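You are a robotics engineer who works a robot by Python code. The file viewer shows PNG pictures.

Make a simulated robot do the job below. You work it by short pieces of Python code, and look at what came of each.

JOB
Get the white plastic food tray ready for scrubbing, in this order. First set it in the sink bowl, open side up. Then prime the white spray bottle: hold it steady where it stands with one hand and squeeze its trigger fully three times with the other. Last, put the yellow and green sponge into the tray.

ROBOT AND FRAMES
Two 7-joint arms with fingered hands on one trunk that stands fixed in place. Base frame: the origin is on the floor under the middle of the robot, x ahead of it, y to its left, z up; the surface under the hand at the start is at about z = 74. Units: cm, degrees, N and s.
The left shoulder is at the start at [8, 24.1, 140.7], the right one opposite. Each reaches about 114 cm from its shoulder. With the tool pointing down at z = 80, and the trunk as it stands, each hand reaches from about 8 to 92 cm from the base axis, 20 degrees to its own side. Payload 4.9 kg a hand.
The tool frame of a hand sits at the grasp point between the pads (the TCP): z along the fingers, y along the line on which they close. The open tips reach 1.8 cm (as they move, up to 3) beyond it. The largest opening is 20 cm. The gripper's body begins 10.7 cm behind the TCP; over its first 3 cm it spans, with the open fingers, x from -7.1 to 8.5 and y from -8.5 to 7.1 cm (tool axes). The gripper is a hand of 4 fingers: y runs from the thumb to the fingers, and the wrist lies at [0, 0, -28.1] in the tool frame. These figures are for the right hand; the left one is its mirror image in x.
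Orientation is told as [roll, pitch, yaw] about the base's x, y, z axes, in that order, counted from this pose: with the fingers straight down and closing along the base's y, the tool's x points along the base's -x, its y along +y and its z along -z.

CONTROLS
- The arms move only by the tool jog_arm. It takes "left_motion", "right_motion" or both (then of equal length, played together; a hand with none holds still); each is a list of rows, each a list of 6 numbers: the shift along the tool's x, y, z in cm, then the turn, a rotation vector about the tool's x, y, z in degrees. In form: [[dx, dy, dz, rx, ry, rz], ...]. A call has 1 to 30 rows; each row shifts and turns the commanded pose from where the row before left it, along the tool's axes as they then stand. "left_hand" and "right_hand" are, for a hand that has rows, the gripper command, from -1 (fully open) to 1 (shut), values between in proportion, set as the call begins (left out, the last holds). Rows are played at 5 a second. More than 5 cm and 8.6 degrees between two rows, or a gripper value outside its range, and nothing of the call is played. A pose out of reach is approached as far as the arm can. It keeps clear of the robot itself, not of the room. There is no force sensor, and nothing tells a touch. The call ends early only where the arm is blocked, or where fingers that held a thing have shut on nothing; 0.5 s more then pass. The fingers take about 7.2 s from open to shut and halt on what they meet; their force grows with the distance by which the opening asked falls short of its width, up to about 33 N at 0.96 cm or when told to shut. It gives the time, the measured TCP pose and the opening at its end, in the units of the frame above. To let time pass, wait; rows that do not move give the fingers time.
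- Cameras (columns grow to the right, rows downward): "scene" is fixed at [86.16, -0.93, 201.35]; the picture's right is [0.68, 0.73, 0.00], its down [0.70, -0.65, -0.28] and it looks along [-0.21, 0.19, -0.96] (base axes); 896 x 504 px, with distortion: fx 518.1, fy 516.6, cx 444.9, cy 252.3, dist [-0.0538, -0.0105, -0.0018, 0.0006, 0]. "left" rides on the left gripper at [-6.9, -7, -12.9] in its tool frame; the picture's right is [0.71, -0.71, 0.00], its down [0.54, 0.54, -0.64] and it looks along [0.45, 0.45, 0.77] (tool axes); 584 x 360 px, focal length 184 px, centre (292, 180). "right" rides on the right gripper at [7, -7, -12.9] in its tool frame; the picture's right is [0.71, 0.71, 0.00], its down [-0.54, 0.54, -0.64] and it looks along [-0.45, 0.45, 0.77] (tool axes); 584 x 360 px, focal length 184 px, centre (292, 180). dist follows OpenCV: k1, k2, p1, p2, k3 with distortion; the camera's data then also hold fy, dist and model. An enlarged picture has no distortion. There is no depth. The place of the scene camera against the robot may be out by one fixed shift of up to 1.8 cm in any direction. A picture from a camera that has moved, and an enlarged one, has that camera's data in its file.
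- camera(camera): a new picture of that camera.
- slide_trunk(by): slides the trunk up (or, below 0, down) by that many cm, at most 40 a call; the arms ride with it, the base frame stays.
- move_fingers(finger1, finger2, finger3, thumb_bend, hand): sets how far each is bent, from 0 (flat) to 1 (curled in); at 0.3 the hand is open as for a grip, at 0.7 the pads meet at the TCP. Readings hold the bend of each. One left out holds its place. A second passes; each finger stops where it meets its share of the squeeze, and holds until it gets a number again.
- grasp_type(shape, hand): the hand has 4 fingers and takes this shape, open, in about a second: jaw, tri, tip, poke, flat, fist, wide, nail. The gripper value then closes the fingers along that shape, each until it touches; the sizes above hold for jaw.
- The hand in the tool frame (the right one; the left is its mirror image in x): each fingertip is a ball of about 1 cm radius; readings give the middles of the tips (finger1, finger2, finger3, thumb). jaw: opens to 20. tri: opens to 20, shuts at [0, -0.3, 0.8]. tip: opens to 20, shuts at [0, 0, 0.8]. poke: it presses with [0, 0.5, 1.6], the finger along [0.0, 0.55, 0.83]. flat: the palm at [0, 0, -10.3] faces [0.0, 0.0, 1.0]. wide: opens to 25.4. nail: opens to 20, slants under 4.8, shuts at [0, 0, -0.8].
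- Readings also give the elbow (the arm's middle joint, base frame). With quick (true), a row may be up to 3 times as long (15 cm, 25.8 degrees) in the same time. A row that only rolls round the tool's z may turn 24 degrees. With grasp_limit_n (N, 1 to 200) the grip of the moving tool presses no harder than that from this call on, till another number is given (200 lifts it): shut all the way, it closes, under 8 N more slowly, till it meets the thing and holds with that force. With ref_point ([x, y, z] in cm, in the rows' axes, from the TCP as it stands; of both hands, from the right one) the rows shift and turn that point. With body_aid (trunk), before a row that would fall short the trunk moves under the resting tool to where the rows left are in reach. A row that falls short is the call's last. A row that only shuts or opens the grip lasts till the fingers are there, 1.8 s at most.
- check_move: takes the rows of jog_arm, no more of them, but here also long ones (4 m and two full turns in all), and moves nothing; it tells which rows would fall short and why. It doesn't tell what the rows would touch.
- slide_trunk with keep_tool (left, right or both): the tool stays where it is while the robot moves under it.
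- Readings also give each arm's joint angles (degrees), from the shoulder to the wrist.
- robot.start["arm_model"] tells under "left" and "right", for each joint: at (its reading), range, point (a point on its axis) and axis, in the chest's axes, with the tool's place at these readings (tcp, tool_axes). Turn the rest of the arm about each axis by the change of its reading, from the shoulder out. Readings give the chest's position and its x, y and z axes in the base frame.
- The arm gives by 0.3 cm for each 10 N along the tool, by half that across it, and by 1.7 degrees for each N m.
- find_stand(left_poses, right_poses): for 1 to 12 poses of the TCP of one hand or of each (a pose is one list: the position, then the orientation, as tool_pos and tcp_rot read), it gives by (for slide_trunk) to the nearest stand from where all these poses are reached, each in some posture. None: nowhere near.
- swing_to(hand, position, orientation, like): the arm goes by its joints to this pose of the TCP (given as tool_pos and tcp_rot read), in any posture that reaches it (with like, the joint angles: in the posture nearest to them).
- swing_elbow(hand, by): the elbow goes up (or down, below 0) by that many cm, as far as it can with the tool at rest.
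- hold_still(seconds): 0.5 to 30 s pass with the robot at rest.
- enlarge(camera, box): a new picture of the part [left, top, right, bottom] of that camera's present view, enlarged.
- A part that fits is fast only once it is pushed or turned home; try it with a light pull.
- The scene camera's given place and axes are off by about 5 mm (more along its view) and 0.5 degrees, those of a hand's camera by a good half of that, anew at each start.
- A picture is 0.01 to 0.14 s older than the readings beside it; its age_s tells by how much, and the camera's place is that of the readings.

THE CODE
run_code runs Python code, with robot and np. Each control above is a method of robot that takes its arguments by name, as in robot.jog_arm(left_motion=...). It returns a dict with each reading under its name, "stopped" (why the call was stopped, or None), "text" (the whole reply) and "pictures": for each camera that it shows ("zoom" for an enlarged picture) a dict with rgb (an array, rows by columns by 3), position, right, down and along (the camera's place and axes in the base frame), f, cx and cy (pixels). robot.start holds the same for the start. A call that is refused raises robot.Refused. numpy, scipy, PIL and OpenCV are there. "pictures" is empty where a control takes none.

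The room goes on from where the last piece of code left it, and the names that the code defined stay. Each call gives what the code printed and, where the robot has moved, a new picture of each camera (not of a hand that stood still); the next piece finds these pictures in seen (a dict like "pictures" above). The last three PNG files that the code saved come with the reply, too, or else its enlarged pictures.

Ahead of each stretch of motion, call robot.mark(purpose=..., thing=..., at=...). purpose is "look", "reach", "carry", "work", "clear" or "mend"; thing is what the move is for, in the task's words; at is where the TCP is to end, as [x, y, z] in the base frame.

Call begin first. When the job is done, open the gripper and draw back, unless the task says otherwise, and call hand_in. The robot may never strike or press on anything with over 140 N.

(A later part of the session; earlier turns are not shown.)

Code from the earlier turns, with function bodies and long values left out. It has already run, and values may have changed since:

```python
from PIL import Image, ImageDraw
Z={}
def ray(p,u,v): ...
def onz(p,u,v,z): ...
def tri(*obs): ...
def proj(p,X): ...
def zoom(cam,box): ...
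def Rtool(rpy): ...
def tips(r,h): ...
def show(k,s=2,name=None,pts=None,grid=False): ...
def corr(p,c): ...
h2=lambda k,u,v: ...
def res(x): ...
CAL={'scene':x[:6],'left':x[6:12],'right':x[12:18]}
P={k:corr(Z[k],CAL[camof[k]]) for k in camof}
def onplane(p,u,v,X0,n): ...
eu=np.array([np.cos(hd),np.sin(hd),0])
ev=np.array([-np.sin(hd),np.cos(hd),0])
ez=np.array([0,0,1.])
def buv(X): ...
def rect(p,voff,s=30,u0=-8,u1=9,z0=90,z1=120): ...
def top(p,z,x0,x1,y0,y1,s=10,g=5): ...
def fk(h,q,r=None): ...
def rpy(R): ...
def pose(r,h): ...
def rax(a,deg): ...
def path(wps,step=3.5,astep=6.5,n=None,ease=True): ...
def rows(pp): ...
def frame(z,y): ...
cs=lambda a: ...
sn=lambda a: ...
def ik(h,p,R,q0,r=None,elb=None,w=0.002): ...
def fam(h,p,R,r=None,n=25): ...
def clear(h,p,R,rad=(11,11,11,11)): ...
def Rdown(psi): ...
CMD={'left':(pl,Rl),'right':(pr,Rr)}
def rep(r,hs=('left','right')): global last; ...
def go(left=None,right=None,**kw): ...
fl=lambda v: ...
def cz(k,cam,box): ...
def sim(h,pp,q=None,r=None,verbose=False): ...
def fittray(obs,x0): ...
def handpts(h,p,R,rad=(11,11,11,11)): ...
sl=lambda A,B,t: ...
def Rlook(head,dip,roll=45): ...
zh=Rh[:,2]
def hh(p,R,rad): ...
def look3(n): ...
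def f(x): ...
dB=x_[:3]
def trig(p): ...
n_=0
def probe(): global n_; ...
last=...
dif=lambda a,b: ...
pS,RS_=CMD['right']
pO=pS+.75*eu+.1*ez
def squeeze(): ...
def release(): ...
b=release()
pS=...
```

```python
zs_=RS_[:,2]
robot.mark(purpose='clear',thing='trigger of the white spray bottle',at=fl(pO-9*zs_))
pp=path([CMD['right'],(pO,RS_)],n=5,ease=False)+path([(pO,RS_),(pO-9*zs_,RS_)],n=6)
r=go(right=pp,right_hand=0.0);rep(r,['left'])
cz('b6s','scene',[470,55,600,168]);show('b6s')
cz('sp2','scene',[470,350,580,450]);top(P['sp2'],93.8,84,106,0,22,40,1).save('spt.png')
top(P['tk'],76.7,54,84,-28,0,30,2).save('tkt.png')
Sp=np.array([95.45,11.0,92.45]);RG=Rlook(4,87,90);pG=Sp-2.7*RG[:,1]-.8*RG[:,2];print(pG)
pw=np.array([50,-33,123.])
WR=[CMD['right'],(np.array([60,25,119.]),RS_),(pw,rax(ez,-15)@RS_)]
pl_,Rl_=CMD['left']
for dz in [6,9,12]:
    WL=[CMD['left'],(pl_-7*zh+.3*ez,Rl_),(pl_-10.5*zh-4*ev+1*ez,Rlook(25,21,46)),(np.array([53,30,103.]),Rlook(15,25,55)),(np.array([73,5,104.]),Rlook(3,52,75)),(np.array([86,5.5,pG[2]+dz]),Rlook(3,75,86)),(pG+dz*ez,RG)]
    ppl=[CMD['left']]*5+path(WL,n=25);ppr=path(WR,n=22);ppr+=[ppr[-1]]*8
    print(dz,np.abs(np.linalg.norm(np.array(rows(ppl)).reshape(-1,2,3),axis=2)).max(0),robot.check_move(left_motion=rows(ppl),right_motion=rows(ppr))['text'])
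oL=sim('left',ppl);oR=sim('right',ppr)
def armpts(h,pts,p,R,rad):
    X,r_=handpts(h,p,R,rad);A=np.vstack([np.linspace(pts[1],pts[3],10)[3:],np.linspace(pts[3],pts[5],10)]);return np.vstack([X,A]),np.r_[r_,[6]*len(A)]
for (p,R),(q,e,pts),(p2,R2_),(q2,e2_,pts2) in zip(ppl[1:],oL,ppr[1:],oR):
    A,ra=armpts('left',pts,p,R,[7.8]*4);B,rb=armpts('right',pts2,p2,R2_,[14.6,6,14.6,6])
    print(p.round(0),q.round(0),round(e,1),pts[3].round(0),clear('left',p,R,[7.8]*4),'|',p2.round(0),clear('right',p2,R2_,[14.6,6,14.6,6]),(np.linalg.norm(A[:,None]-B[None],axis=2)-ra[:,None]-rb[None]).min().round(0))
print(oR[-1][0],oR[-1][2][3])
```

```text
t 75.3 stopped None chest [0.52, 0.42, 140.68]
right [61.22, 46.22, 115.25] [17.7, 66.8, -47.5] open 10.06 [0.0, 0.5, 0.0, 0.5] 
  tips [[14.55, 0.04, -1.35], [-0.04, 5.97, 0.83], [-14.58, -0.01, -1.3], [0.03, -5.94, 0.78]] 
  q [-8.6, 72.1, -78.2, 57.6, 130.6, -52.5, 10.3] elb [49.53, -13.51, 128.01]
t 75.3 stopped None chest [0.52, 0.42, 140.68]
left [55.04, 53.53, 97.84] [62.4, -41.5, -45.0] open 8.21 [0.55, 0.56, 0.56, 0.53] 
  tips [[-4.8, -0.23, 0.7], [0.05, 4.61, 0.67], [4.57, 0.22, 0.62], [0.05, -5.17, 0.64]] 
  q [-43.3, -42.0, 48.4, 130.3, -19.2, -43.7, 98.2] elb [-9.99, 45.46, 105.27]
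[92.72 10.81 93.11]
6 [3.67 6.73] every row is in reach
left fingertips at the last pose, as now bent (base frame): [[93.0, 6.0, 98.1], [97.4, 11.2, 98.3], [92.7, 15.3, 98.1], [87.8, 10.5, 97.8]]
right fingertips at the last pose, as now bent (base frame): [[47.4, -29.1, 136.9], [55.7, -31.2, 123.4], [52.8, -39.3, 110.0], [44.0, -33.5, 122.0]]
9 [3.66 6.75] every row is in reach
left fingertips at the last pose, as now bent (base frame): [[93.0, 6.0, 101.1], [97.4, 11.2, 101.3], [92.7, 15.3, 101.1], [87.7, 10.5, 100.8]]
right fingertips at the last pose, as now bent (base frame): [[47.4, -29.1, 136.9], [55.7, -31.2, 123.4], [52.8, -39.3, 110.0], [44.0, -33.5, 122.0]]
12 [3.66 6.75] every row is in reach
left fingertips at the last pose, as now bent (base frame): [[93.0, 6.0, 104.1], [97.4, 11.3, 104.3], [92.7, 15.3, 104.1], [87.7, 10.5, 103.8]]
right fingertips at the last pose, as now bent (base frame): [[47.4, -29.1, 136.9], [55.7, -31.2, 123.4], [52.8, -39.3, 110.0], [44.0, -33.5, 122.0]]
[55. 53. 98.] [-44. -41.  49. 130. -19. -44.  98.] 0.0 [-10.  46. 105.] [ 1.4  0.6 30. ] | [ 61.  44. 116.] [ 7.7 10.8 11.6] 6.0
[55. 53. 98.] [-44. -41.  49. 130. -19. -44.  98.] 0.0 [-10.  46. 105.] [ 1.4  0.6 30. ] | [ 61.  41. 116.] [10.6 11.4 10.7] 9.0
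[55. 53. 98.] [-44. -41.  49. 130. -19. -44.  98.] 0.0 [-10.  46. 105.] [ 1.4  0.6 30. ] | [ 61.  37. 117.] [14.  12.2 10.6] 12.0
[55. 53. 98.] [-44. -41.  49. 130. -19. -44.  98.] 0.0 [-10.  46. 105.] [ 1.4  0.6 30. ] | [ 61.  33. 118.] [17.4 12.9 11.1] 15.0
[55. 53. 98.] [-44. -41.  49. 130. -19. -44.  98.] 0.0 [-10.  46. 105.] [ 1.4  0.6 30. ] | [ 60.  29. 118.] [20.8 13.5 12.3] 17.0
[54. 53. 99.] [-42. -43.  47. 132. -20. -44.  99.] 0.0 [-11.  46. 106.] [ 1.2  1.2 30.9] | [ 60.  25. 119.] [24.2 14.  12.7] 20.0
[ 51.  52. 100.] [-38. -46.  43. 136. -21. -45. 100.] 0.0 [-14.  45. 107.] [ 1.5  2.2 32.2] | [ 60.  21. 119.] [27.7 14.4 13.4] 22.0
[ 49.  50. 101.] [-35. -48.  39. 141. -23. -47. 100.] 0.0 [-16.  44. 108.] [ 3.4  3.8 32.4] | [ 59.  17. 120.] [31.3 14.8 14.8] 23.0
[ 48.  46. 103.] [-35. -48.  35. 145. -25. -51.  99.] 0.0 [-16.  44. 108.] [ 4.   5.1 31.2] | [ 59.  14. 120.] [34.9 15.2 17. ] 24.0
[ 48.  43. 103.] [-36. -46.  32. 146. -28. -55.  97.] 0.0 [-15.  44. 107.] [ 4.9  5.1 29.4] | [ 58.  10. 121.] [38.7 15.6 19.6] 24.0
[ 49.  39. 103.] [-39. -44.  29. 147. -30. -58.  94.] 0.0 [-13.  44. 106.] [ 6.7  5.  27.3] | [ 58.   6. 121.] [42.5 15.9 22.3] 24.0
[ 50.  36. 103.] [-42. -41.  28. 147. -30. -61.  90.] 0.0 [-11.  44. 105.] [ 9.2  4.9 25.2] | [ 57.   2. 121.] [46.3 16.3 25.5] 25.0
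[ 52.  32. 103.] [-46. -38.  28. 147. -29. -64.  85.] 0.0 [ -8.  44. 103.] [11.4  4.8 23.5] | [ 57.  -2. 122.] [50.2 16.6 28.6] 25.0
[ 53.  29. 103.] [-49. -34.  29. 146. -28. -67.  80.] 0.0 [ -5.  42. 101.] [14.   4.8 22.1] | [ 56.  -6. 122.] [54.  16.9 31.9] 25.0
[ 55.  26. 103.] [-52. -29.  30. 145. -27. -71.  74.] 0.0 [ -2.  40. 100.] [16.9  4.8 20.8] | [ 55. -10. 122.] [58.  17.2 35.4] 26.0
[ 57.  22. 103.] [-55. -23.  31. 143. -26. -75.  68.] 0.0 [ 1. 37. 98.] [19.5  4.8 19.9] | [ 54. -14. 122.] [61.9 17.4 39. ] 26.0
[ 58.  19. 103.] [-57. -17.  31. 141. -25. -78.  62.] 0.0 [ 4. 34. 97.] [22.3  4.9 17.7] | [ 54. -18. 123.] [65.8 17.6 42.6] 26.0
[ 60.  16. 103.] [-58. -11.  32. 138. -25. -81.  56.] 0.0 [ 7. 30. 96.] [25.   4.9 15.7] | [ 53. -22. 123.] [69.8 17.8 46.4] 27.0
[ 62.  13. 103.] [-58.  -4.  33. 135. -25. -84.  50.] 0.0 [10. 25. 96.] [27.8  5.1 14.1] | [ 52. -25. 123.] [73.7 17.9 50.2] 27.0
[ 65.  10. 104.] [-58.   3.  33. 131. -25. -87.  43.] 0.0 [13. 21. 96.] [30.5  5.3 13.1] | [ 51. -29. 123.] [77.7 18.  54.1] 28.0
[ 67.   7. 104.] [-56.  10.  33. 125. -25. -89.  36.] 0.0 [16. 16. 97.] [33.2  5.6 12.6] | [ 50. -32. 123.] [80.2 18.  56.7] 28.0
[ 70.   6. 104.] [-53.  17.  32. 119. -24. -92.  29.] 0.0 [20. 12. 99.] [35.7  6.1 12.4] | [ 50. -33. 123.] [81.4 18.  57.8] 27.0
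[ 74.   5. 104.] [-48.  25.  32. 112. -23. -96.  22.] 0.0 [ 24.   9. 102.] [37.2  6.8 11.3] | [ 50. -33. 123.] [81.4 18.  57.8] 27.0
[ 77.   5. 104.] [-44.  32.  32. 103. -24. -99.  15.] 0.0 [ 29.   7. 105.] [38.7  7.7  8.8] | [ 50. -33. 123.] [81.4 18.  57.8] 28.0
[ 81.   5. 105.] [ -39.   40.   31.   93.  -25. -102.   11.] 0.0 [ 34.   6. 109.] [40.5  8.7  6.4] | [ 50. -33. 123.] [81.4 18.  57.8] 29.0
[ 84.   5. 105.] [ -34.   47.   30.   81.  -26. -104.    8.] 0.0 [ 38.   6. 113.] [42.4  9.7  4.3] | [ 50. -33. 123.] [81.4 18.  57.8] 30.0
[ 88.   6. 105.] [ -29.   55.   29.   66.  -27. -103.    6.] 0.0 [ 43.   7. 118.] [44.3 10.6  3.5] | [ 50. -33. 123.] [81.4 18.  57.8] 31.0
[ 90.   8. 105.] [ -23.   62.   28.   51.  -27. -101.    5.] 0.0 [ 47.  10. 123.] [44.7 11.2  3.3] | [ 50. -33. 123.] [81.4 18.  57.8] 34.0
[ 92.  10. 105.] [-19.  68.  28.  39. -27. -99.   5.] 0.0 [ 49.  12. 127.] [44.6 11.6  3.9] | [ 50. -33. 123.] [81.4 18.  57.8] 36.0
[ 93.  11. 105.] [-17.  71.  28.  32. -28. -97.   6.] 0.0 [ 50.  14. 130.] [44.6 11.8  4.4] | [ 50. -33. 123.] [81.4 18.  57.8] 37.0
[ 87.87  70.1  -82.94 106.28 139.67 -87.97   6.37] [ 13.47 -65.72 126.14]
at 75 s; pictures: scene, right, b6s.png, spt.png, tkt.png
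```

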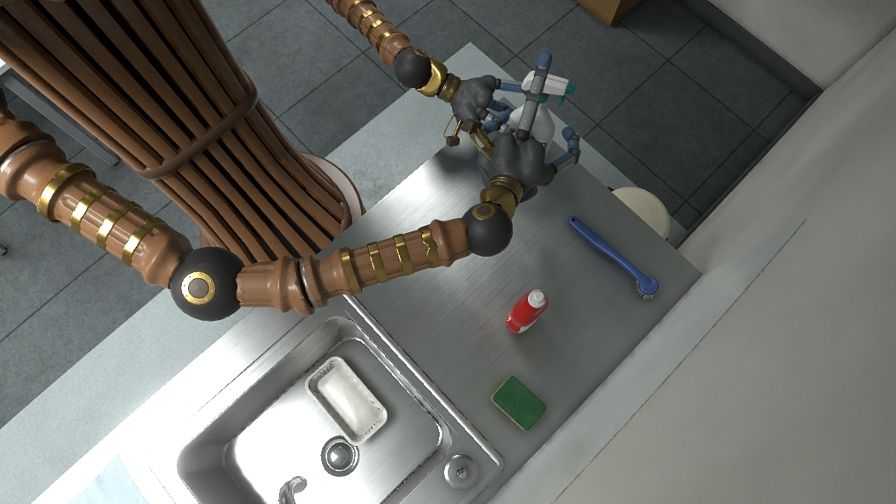

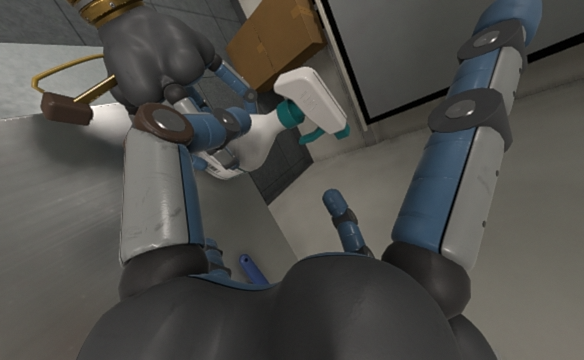

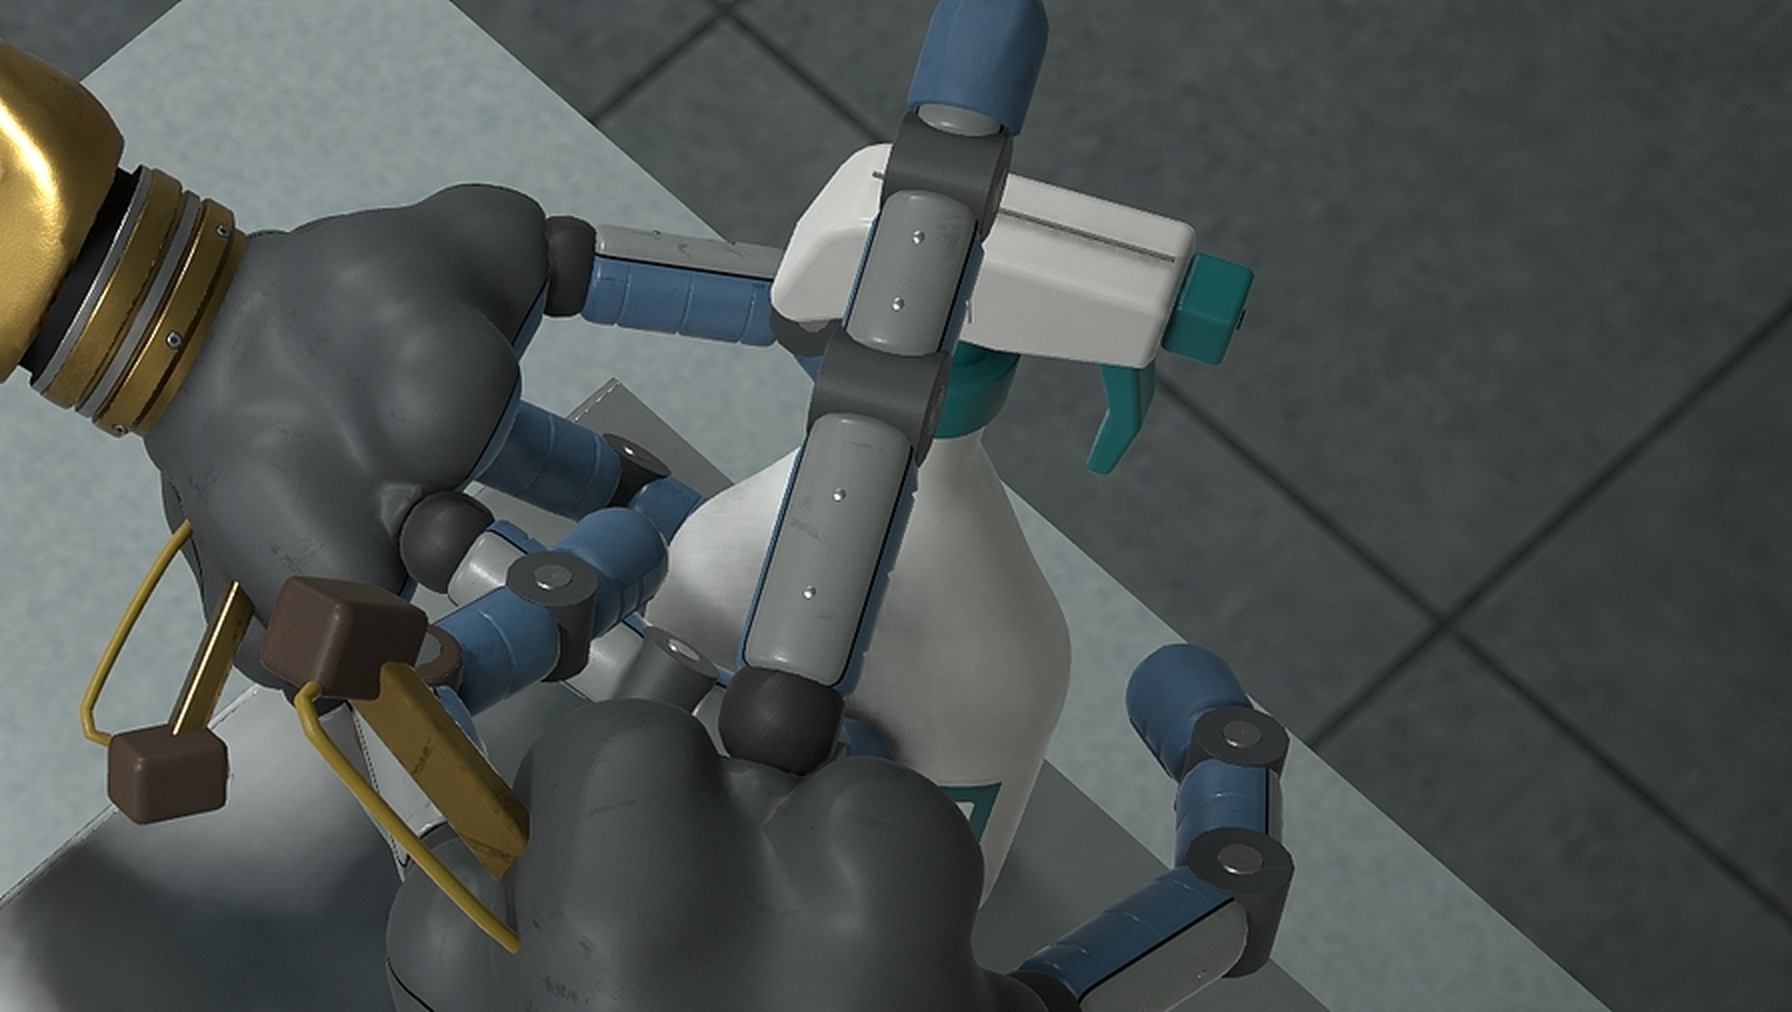

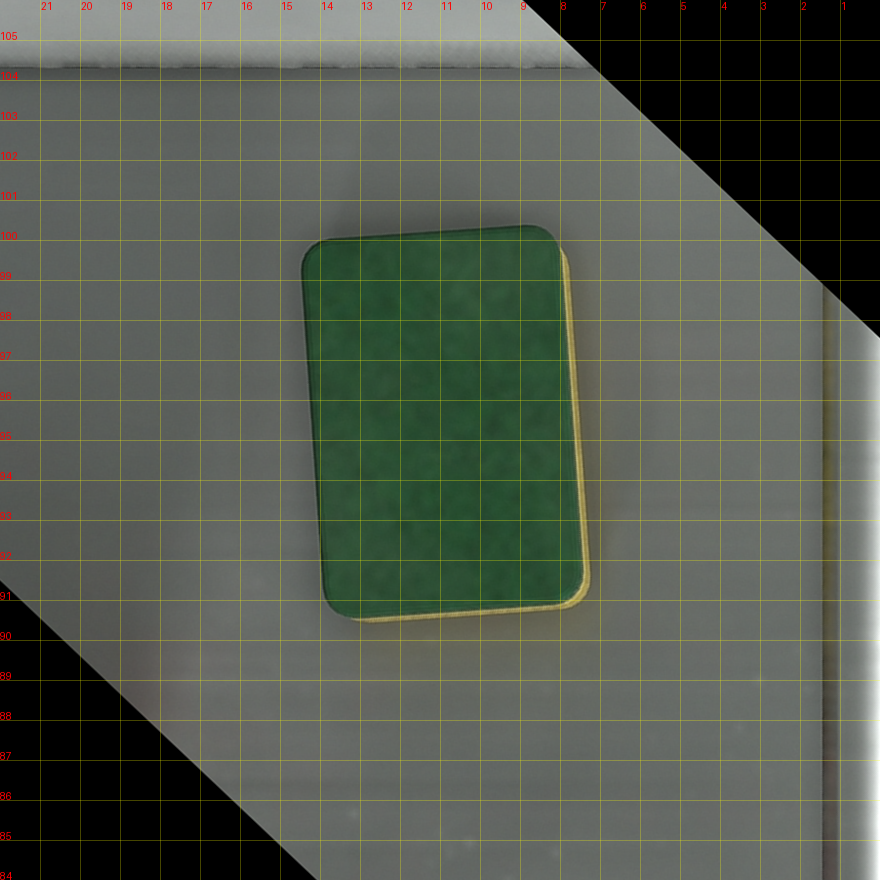

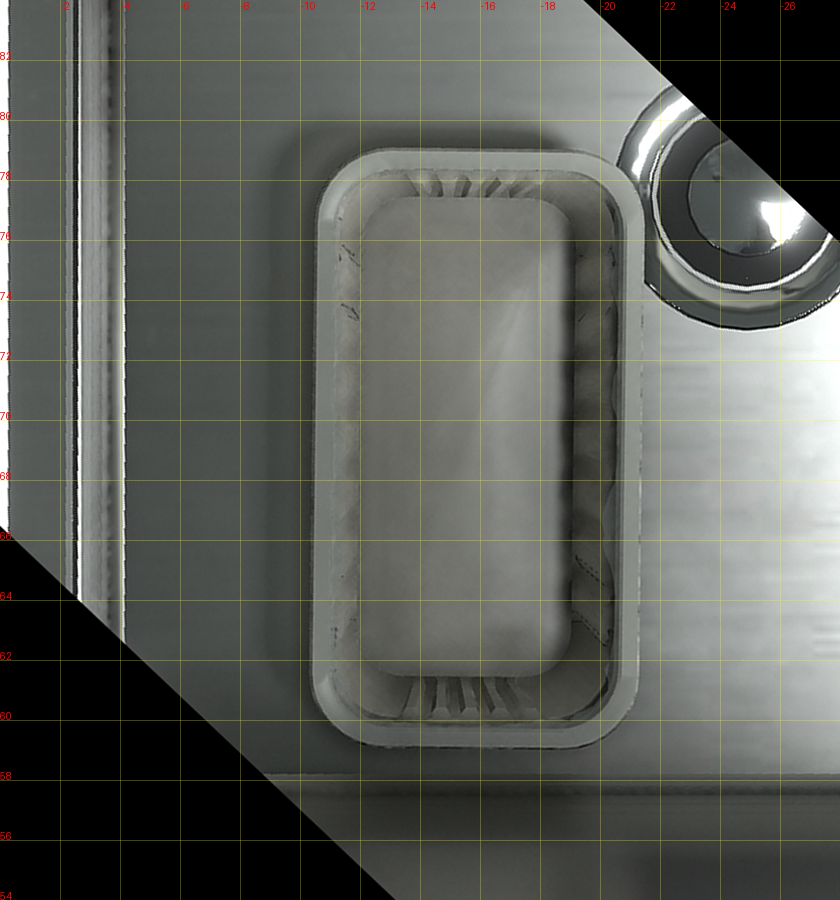

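```python
def leftpath(RG,pG,dz):
    WL=[CMD['left'],(pl_-6*zh+.2*ez,Rlook(26,19)),(pl_-10*zh-3.5*ev,Rlook(26,17,45)),(np.array([55,31,101.5]),Rlook(22,20,51)),(np.array([73,5.5,102.]),Rlook(5,50,74)),(np.array([87,5,pG[2]+dz+1]),Rlook(3,76,86)),(pG+dz*ez,RG)]
    return [CMD['left']]*5+path(WL,n=25)
for dip in [87,86,85,84]:
    RG=Rlook(4,dip,90);pG=Sp-2.7*RG[:,1]-.8*RG[:,2]
    pp=leftpath(RG,pG,6)[5:]+[(pG+3*ez,RG),(pG,RG)]
    print(dip,robot.check_move(left_motion=rows(pp))['text'].split('\n')[0],sim('left',pp)[-1][:2])
```

```text
87 left hand would fall short: row 18, 19, 20, 21, 22, 23, 24, 25 (row 18: the arm would meet the other arm; short by 2.9 cm and 7.0 degrees; the last pose is in reach with the trunk moved by -15.0 cm; with body_aid the robot looks for a place from which the rows are in reach) (array([-11.23,  71.46,  18.64,  11.8 , -18.52, -79.45,  11.57]), np.float64(0.3095860779081945))
86 left hand would fall short: row 18, 19, 20, 21, 22, 23, 24, 25 (row 18: the arm would meet the other arm; short by 2.9 cm and 7.0 degrees; the last pose is in reach with the trunk moved by -15.0 cm; with body_aid the robot looks for a place from which the rows are in reach) (array([-12.07,  69.2 ,  18.71,  16.55, -18.41, -81.09,  10.91]), np.float64(0.04950913976314313))
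85 left hand would fall short: row 18, 19, 20, 21, 22, 23, 24, 25 (row 18: the arm would meet the other arm; short by 2.8 cm and 7.0 degrees; the last pose is in reach with the trunk moved by -15.0 cm; with body_aid the robot looks for a place from which the rows are in reach) (array([-13.25,  65.94,  18.87,  23.43, -18.18, -83.43,   9.94]), np.float64(0.014998740122862803))
84 left hand would fall short: row 18, 19, 20, 21, 22, 23, 24, 25 (row 18: the arm would meet the other arm; short by 2.8 cm and 7.0 degrees; the last pose is in reach with the trunk moved by -15.0 cm; with body_aid the robot looks for a place from which the rows are in reach) (array([-14.06,  63.71,  18.94,  27.99, -18.03, -84.6 ,   9.35]), np.float64(0.008718937437993695))
at 75 s; pictures: scene
```

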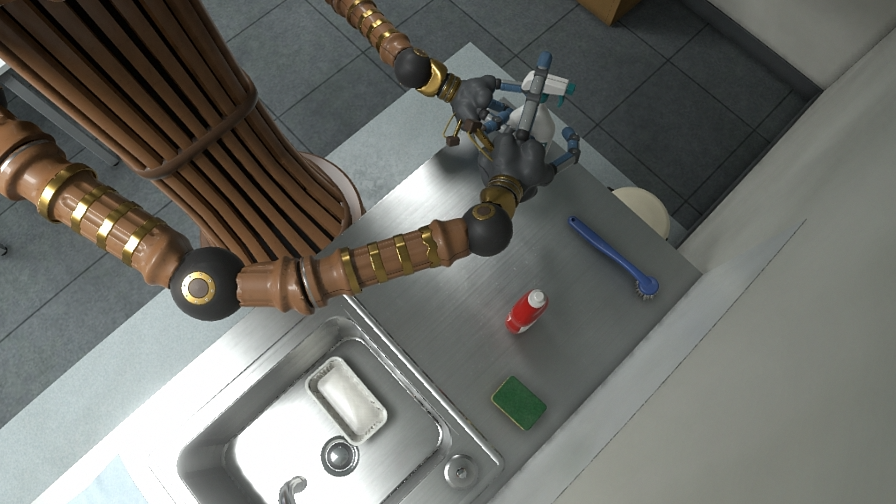

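```python
RG=Rlook(4,87,90);pG=Sp+[0,0,.1]-2.7*RG[:,1]-.8*RG[:,2]
ppl=leftpath(RG,pG,10)
print(np.min([clear('left',p,R,[7.8]*4) for p,R in ppl],axis=0),[tuple(float(a) for a in clear('left',p,R,[7.8]*4)) for p,R in ppl[5:12]],max(o[0][3] for o in sim('left',ppl)))
c=robot.check_move(left_motion=rows(ppl),right_motion=rows(ppr));print(c['text'])
if c['text'].startswith('every row'):
    robot.mark(purpose='clear',thing='white spray bottle',at=fl(ppl[8][0]))
    r=robot.jog_arm(left_motion=[[0]*6],left_hand=-0.2);rep(r,['left'])
    robot.mark(purpose='reach',thing='yellow and green sponge',at=fl(pG))
    ppl2=ppl[5:];ppr2=path(WR,n=20);ppr2+=[ppr2[-1]]*5
    oL=sim('left',ppl2);oR=sim('right',ppr2);m=[]
    for (p,R),(q,e,pts),(p2,R2_),(q2,e2_,pts2) in zip(ppl2[1:],oL,ppr2[1:],oR):
        A,ra=armpts('left',pts,p,R,[7.8]*4);B,rb=armpts('right',pts2,p2,R2_,[14.6,8,14.6,8]);m.append((np.linalg.norm(A[:,None]-B[None],axis=2)-ra[:,None]-rb[None]).min())
    c=robot.check_move(left_motion=rows(ppl2),right_motion=rows(ppr2));print(np.round(m),c['text'][:30],np.linalg.norm(np.array(rows(ppr2))[:,:3],axis=1).max())
    if c['text'].startswith('every row') and min(m)>3: r=go(ppl2,ppr2,left_hand=-0.34,right_hand=-1)
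```

```text
[1.3 0.6 3.8] [(1.4, 0.6, 30.0), (1.3, 1.2, 30.9), (1.8, 2.4, 32.0), (3.1, 3.5, 32.1), (3.9, 4.0, 30.9), (4.7, 3.9, 28.6), (6.3, 3.7, 25.9)] 142.3768087863961
every row is in reach
left fingertips at the last pose, as now bent (base frame): [[93.0, 6.0, 102.2], [97.4, 11.3, 102.5], [92.7, 15.3, 102.2], [87.7, 10.5, 102.0]]
right fingertips at the last pose, as now bent (base frame): [[47.4, -29.1, 136.9], [55.7, -31.2, 123.4], [52.8, -39.3, 110.0], [44.0, -33.5, 122.0]]
t 77.4 stopped None chest [0.52, 0.42, 140.68]
left [55.15, 53.25, 97.89] [62.6, -41.5, -45.1] open 11.95 [0.46, 0.46, 0.46, 0.46] 
  tips [[-7.01, 0.02, 0.77], [0.02, 7.07, 0.8], [6.91, 0.02, 0.83], [-0.04, -7.03, 0.8]] 
  q [-43.2, -41.9, 48.2, 130.5, -19.4, -44.0, 98.1] elb [-10.33, 45.51, 105.44]
[ 6.  8.  9. 10. 10. 11. 12. 13. 14. 14. 14. 15. 15. 15. 16. 18. 19. 24.
 27. 30. 30. 32. 35. 37. 38.] every row is in reach
left fin 4.412405063953086
t 83.7 stopped None chest [0.51, -0.32, 140.55]
left [92.49, 10.78, 102.86] [2.9, 0.2, -85.9] open 13.26 [0.43, 0.43, 0.43, 0.44] 
  tips [[-7.6, -0.08, 0.8], [-0.06, 7.59, 0.71], [7.62, -0.04, 0.82], [0.04, -7.62, 0.84]] 
  q [-15.2, 66.5, 19.7, 37.9, -18.9, -99.4, 6.9] elb [49.21, 14.23, 126.21]
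right [49.86, -33.04, 123.2] [17.9, 67.1, -62.3] open 19.84 [0.0, 0.3, 0.0, 0.3] 
  tips [[14.55, 0.04, -1.35], [0.03, 11.0, 0.85], [-14.58, -0.01, -1.3], [0.06, -11.01, 0.85]] 
  q [88.9, 71.3, -83.5, 108.6, 140.7, -86.5, 6.5] elb [12.84, -66.53, 126.61]
at 84 s; pictures: scene, right, left
```

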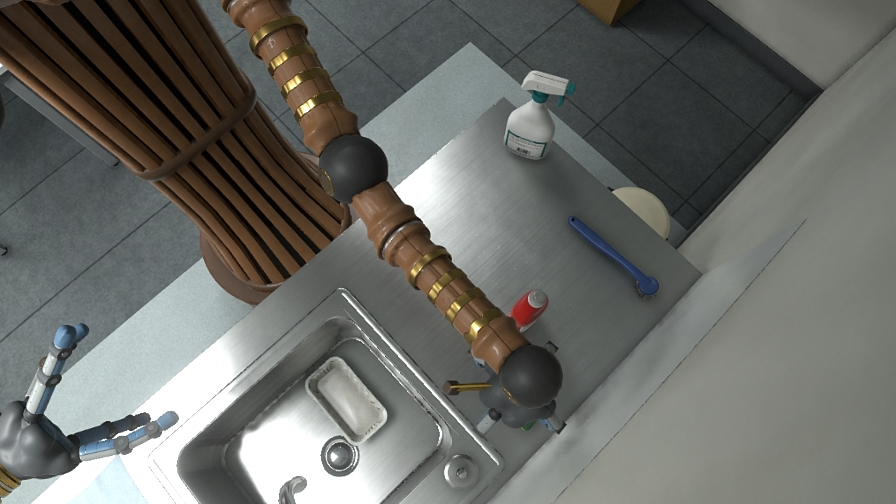

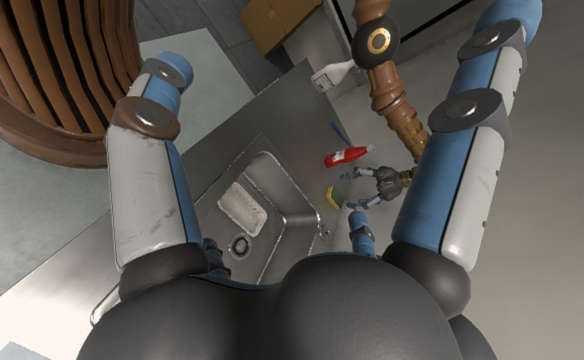

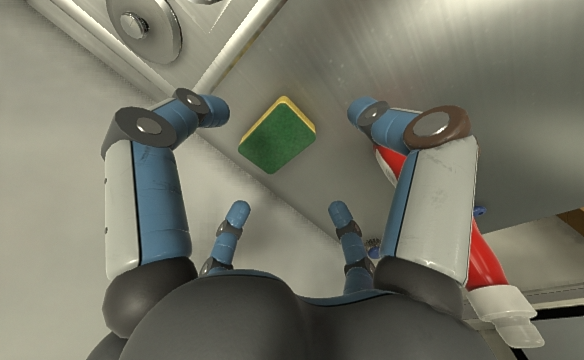

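```python
cz('s1','left',[190,70,370,220]);cz('s1r','right',[300,130,420,230])
Image.fromarray(np.hstack([np.array(top(P['s1'],93.8,84,108,0,22,36,1)),np.array(top(P['s1'],91,84,108,0,22,36,1))])).save('spt.png');show('s1r',pts=list(tips(last,'left')))
print(tips(last,'left'))
print('red top',tri((corr(seen['left'],CAL['left']),520,335),(P['sp_s'],1006/2,108/2)))
```

```text
[[ 92.99   3.2  102.03]
 [100.09  11.27 102.53]
 [ 91.95  18.38 102.07]
 [ 84.94  10.28 101.64]]
red top (array([ 83.97,  23.94, 112.7 ]), [0.22, 0.22])
at 84 s; pictures: spt.png, s1r.png
```

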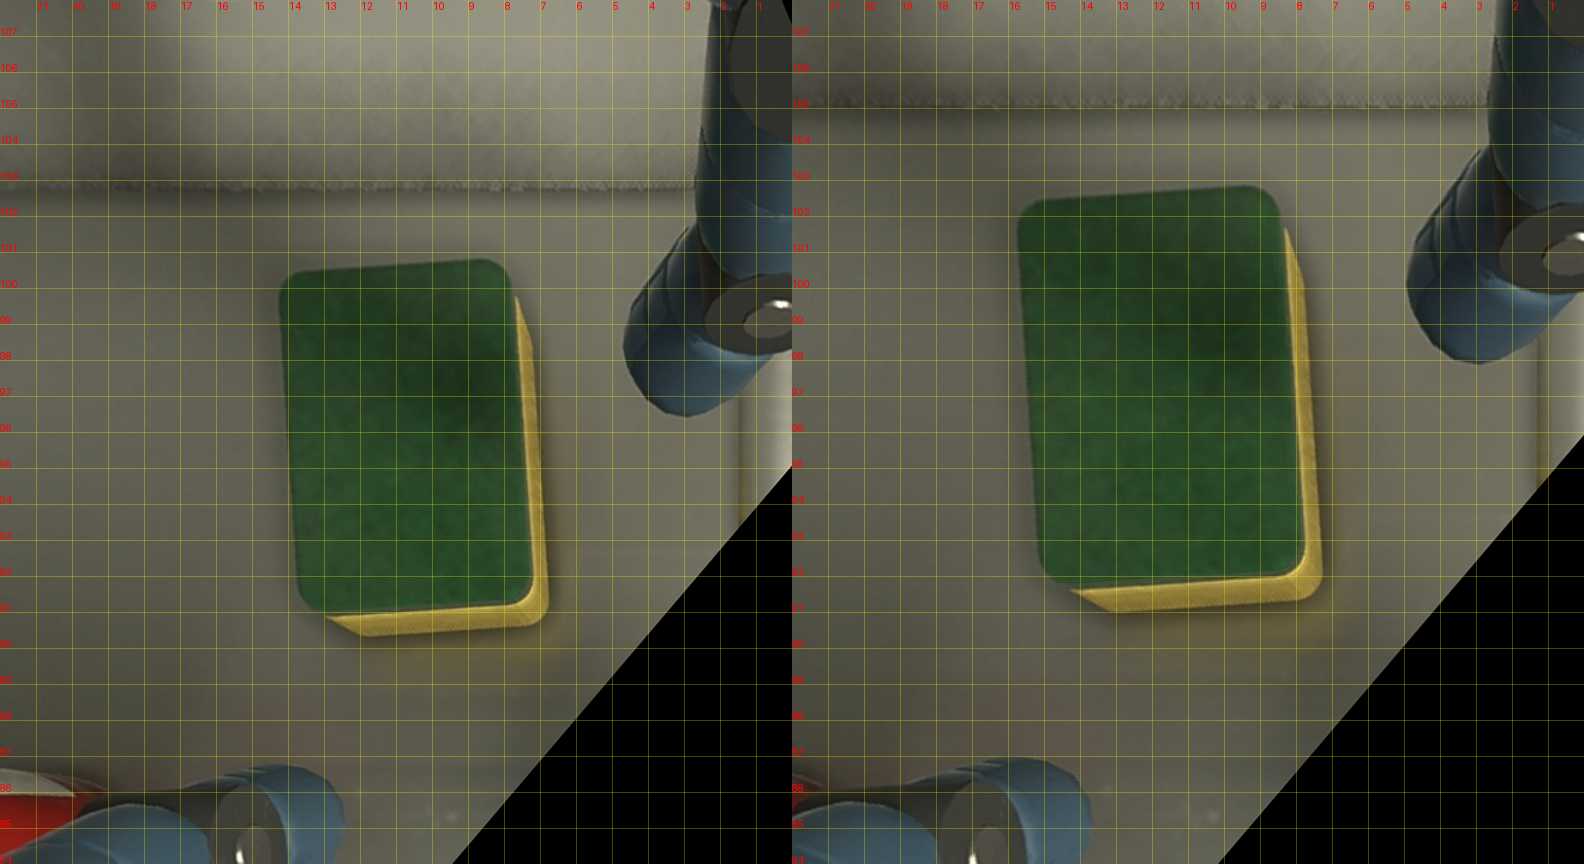

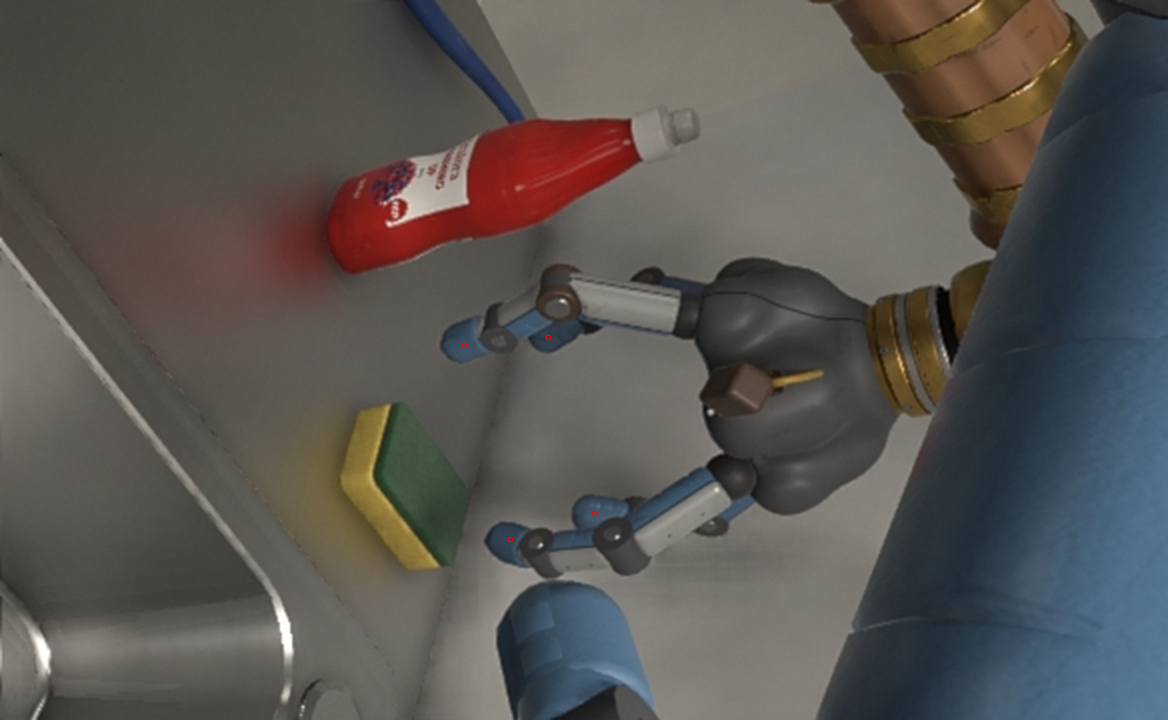

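```python
r=robot.move_fingers(finger2=0.335,thumb_bend=0.57,hand='left');rep(r,['left']);print(tips(r,'left'))
t=tips(r,'left')
if 102.2<t[1,0]<103.1 and t[3,0]<89.2:
    r=robot.slide_trunk(by=-9.55);rep(r);print(tips(r,'left'))
    for h in CMD: CMD[h]=(CMD[h][0]-9.55*ez,CMD[h][1])
cz('s2','left',[150,70,430,290]);cz('s2r','right',[300,140,440,250]);show('s2',pts=list(tips(last,'left')));show('s2r',pts=list(tips(last,'left')))
```

```text
t 85.0 stopped None chest [0.51, -0.33, 140.55]
left [92.47, 10.76, 102.89] [2.9, 0.3, -85.9] open 7.37 [0.43, 0.36, 0.43, 0.56] 
  tips [[-7.6, -0.08, 0.8], [0.04, 9.62, 0.83], [7.62, -0.04, 0.82], [0.05, -4.48, 0.79]] 
  q [-15.2, 66.5, 19.7, 38.0, -19.0, -99.4, 6.9] elb [49.21, 14.23, 126.21]
[[ 92.97   3.18 102.05]
 [102.09  11.49 102.55]
 [ 91.93  18.36 102.11]
 [ 88.04  10.5  101.87]]
at 85 s; pictures: scene, left, s2.png, s2r.png
```

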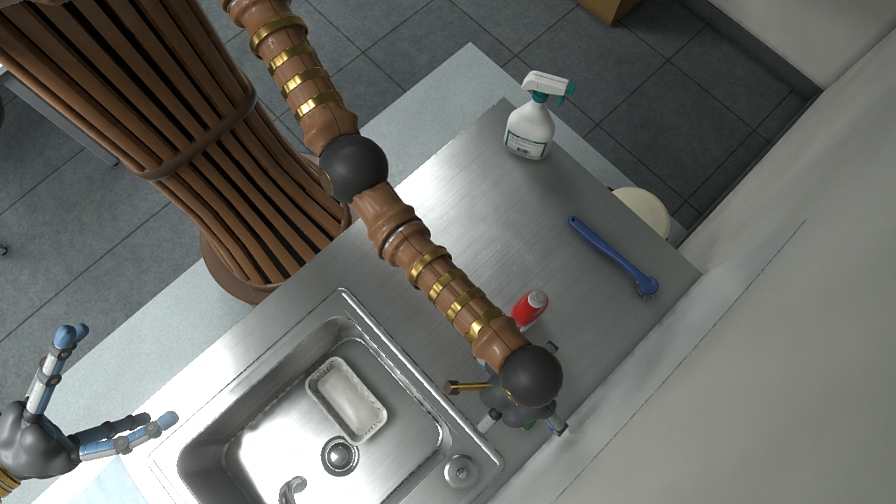

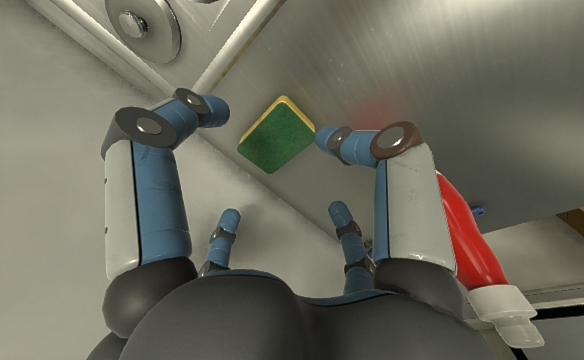

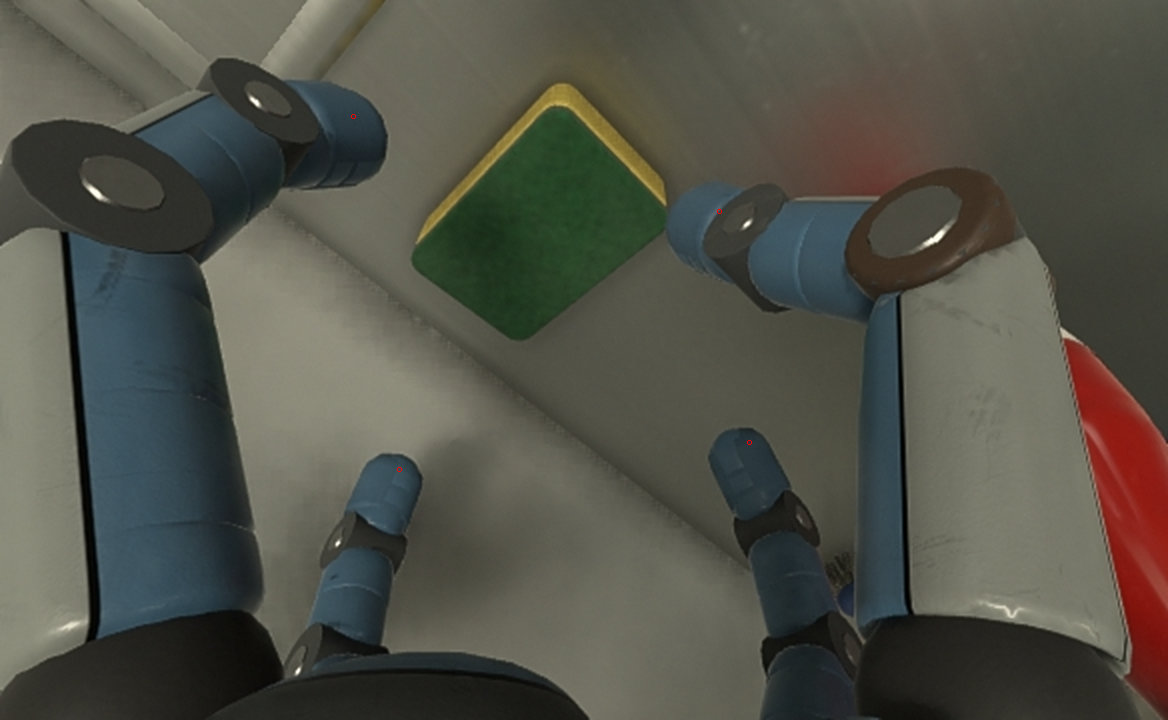

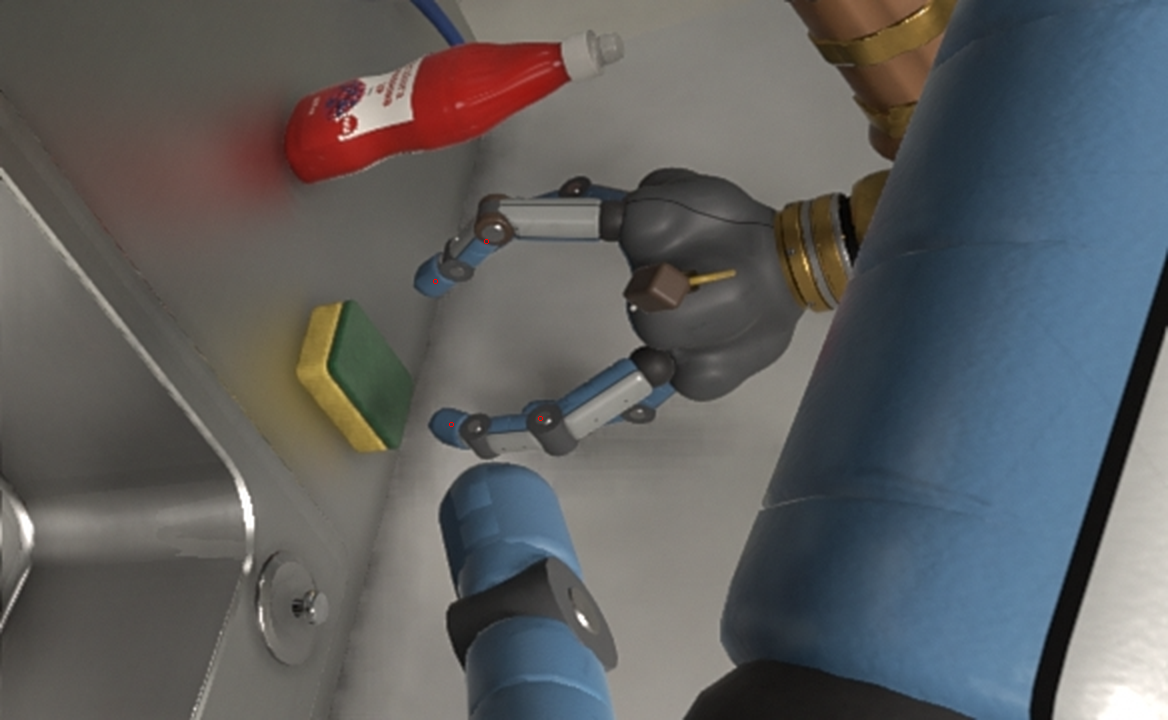

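```python
pL,RL=pose(last,'left')
X=onplane(P['s2'],391/2,480/2,pL+.8*RL[:,2],RL[:,2]);X3=onplane(P['s2'],740/2,456/2,pL+.8*RL[:,2],RL[:,2]);print(RL.T@(X-pL),RL.T@(X3-pL),X)
if X[0]>102.2:
    r=robot.slide_trunk(by=-9.55);rep(r);print(tips(r,'left'))
    for h in CMD: CMD[h]=(CMD[h][0]-9.55*ez,CMD[h][1])
    cz('s2','left',[150,70,430,290]);cz('s2r','right',[300,140,440,250]);show('s2',pts=list(tips(last,'left')));show('s2r',pts=list(tips(last,'left')))
```

```text
[-0.14  9.82  0.8 ] [7.54 0.26 0.8 ] [102.3   11.33 102.59]
t 86.7 stopped None chest [0.59, -0.31, 131.21]
left [92.5, 10.86, 93.46] [2.9, 0.3, -85.9] open 7.37 [0.43, 0.33, 0.43, 0.56] 
  tips [[-7.6, -0.08, 0.8], [-0.04, 10.29, 0.83], [7.62, -0.04, 0.82], [0.05, -4.48, 0.79]] 
  q [-15.3, 66.5, 20.0, 37.9, -19.2, -99.3, 6.8] elb [49.53, 14.24, 116.98]
right [49.72, -32.88, 113.66] [17.9, 67.1, -62.3] open 19.84 [0.0, 0.3, 0.0, 0.3] 
  tips [[14.55, 0.04, -1.35], [0.03, 11.0, 0.85], [-14.58, -0.01, -1.3], [0.06, -11.01, 0.85]] 
  q [89.0, 71.6, -83.9, 108.6, 140.9, -86.2, 6.1] elb [13.13, -66.58, 117.11]
[[ 93.     3.28  92.62]
 [102.8   11.56  93.15]
 [ 91.96  18.46  92.68]
 [ 88.07  10.6   92.44]]
at 87 s; pictures: scene, right, left, s2.png, s2r.png
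```

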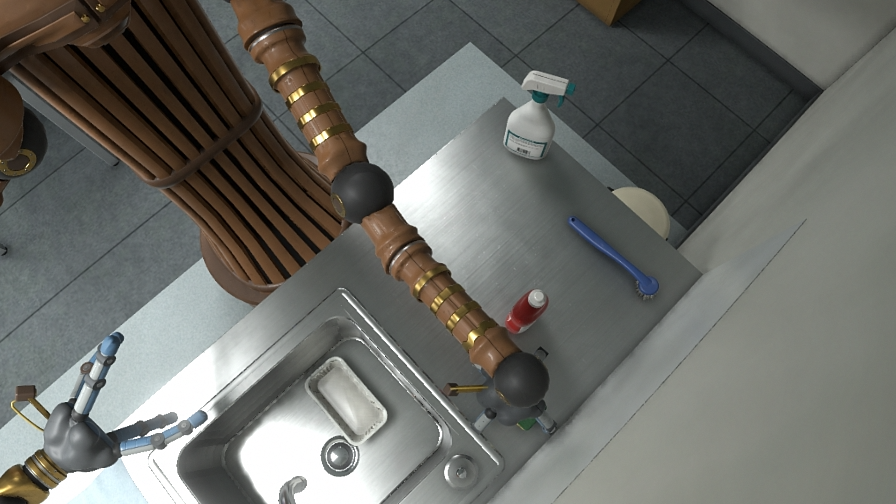

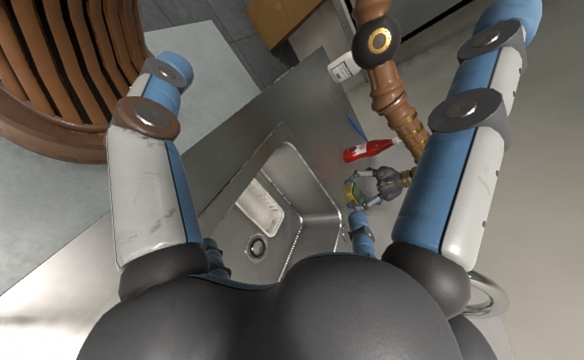

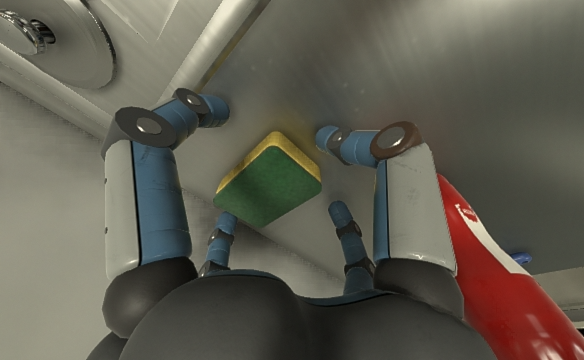

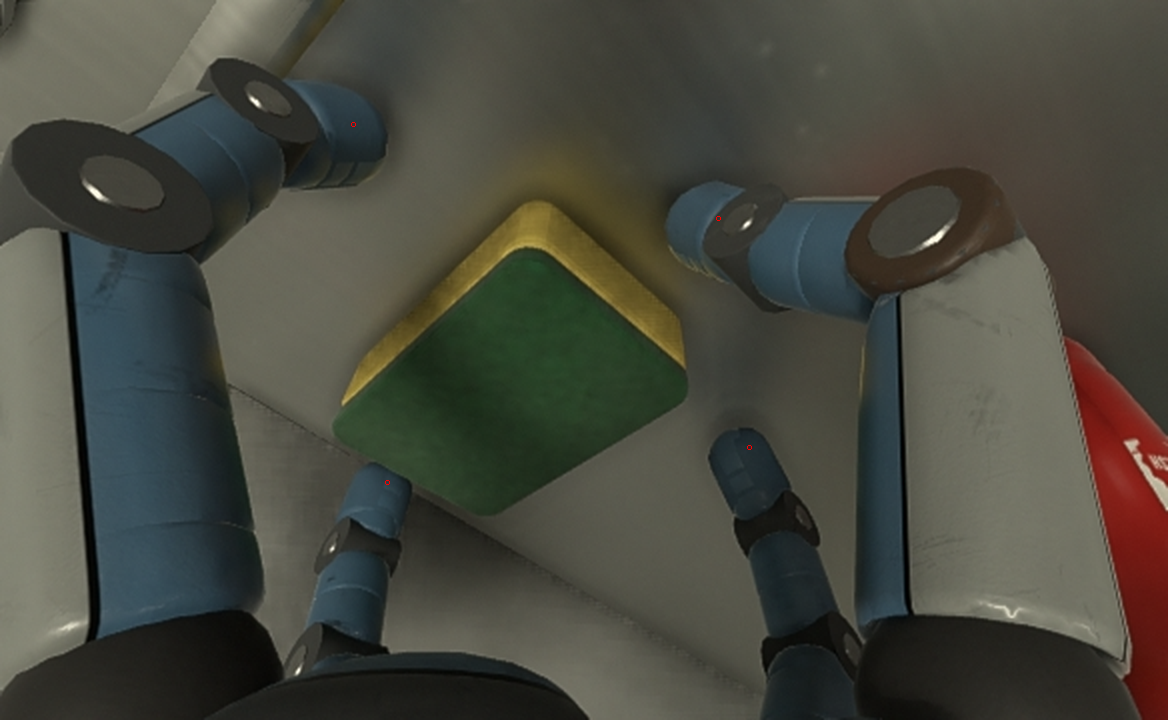

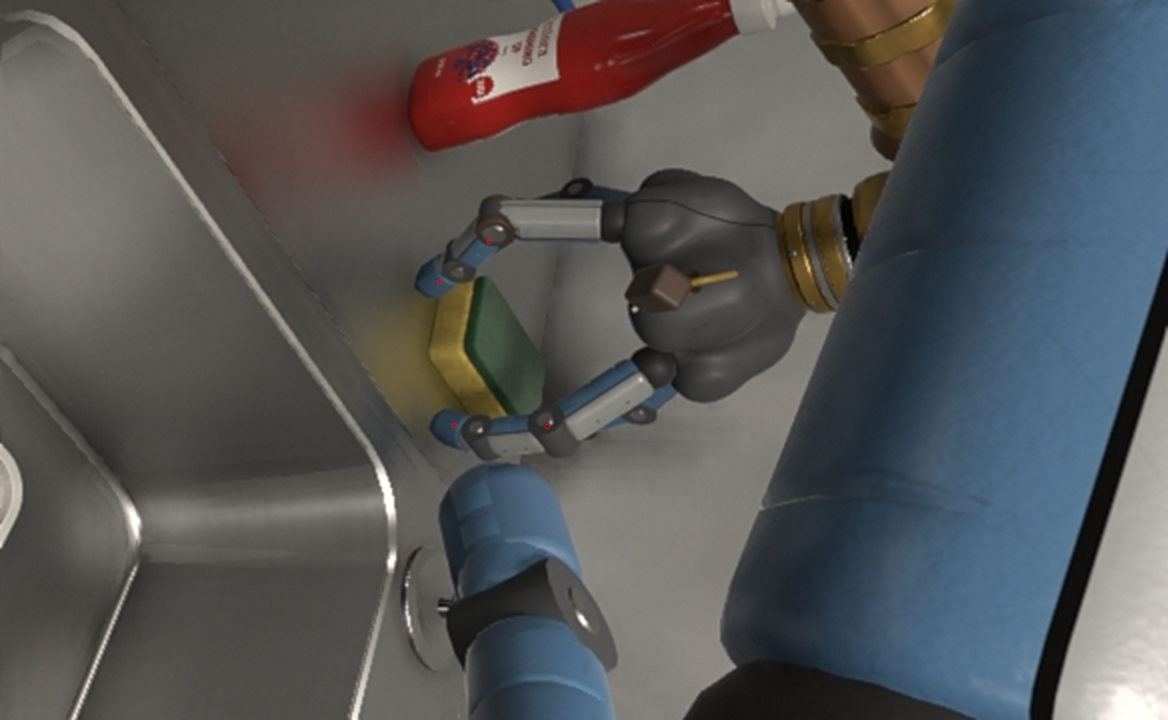

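```python
pL,RL=pose(last,'left')
for z in [93.4,93.8,94.2]:
    E=[onz(P['s2'],u/2,v/2,z) for u,v in[(620,310),(440,494),(430,324),(590,455)]]
    a=np.array([cs(3.7),sn(3.7),0]);b=np.array([-sn(3.7),cs(3.7),0])
    print(z,[(e-pL)@a for e in E[:2]],(E[1]-E[0])@a,[(e-pL)@b for e in E[2:]],(E[3]-E[2])@b)
print('bottom edges',(onz(P['s2'],620/2,265/2,91)-pL)@a,(onz(P['s2'],440/2,279/2,91)-pL)@b)
```

```text
93.4 [np.float64(-1.4814930411270881), np.float64(8.67986894241715)] 10.16136198354424 [np.float64(-3.5151707579430775), np.float64(3.2798899077215347)] 6.795060665664612
93.8 [np.float64(-1.6869789969516626), np.float64(8.148491766779953)] 9.835470763731616 [np.float64(-3.6394481309516706), np.float64(2.9376840116842056)] 6.577132142635876
94.2 [np.float64(-1.8924649527762514), np.float64(7.617114591142756)] 9.509579543919008 [np.float64(-3.7637255039602673), np.float64(2.5954781156468645)] 6.359203619607132
bottom edges -1.358575898694044 -3.576636265601639
at 87 s; pictures: none, as the robot has not moved
```

```python
r=robot.move_fingers(finger2=0.42,thumb_bend=0.665,hand='left');rep(r,['left']);print(tips(r,'left'))
cz('s3','left',[150,70,430,290]);cz('s3r','right',[310,150,410,230]);show('s3');show('s3r')
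```

```text
t 88.0 stopped None chest [0.63, -0.33, 131.2]
left [92.41, 10.88, 93.45] [2.8, 0.4, -86.0] open 6.53 [0.43, 0.38, 0.43, 0.66] 
  tips [[-7.6, -0.08, 0.8], [0.03, 8.94, 1.02], [7.62, -0.04, 0.82], [0.05, -2.35, 1.13]] 
  q [-15.2, 66.6, 20.0, 37.6, -19.2, -99.2, 6.9] elb [49.74, 14.44, 116.89]
[[ 92.9    3.3   92.59]
 [101.36  11.54  92.87]
 [ 91.88  18.49  92.68]
 [ 90.12  10.78  92.21]]
at 89 s; pictures: scene, left, s3.png, s3r.png
```

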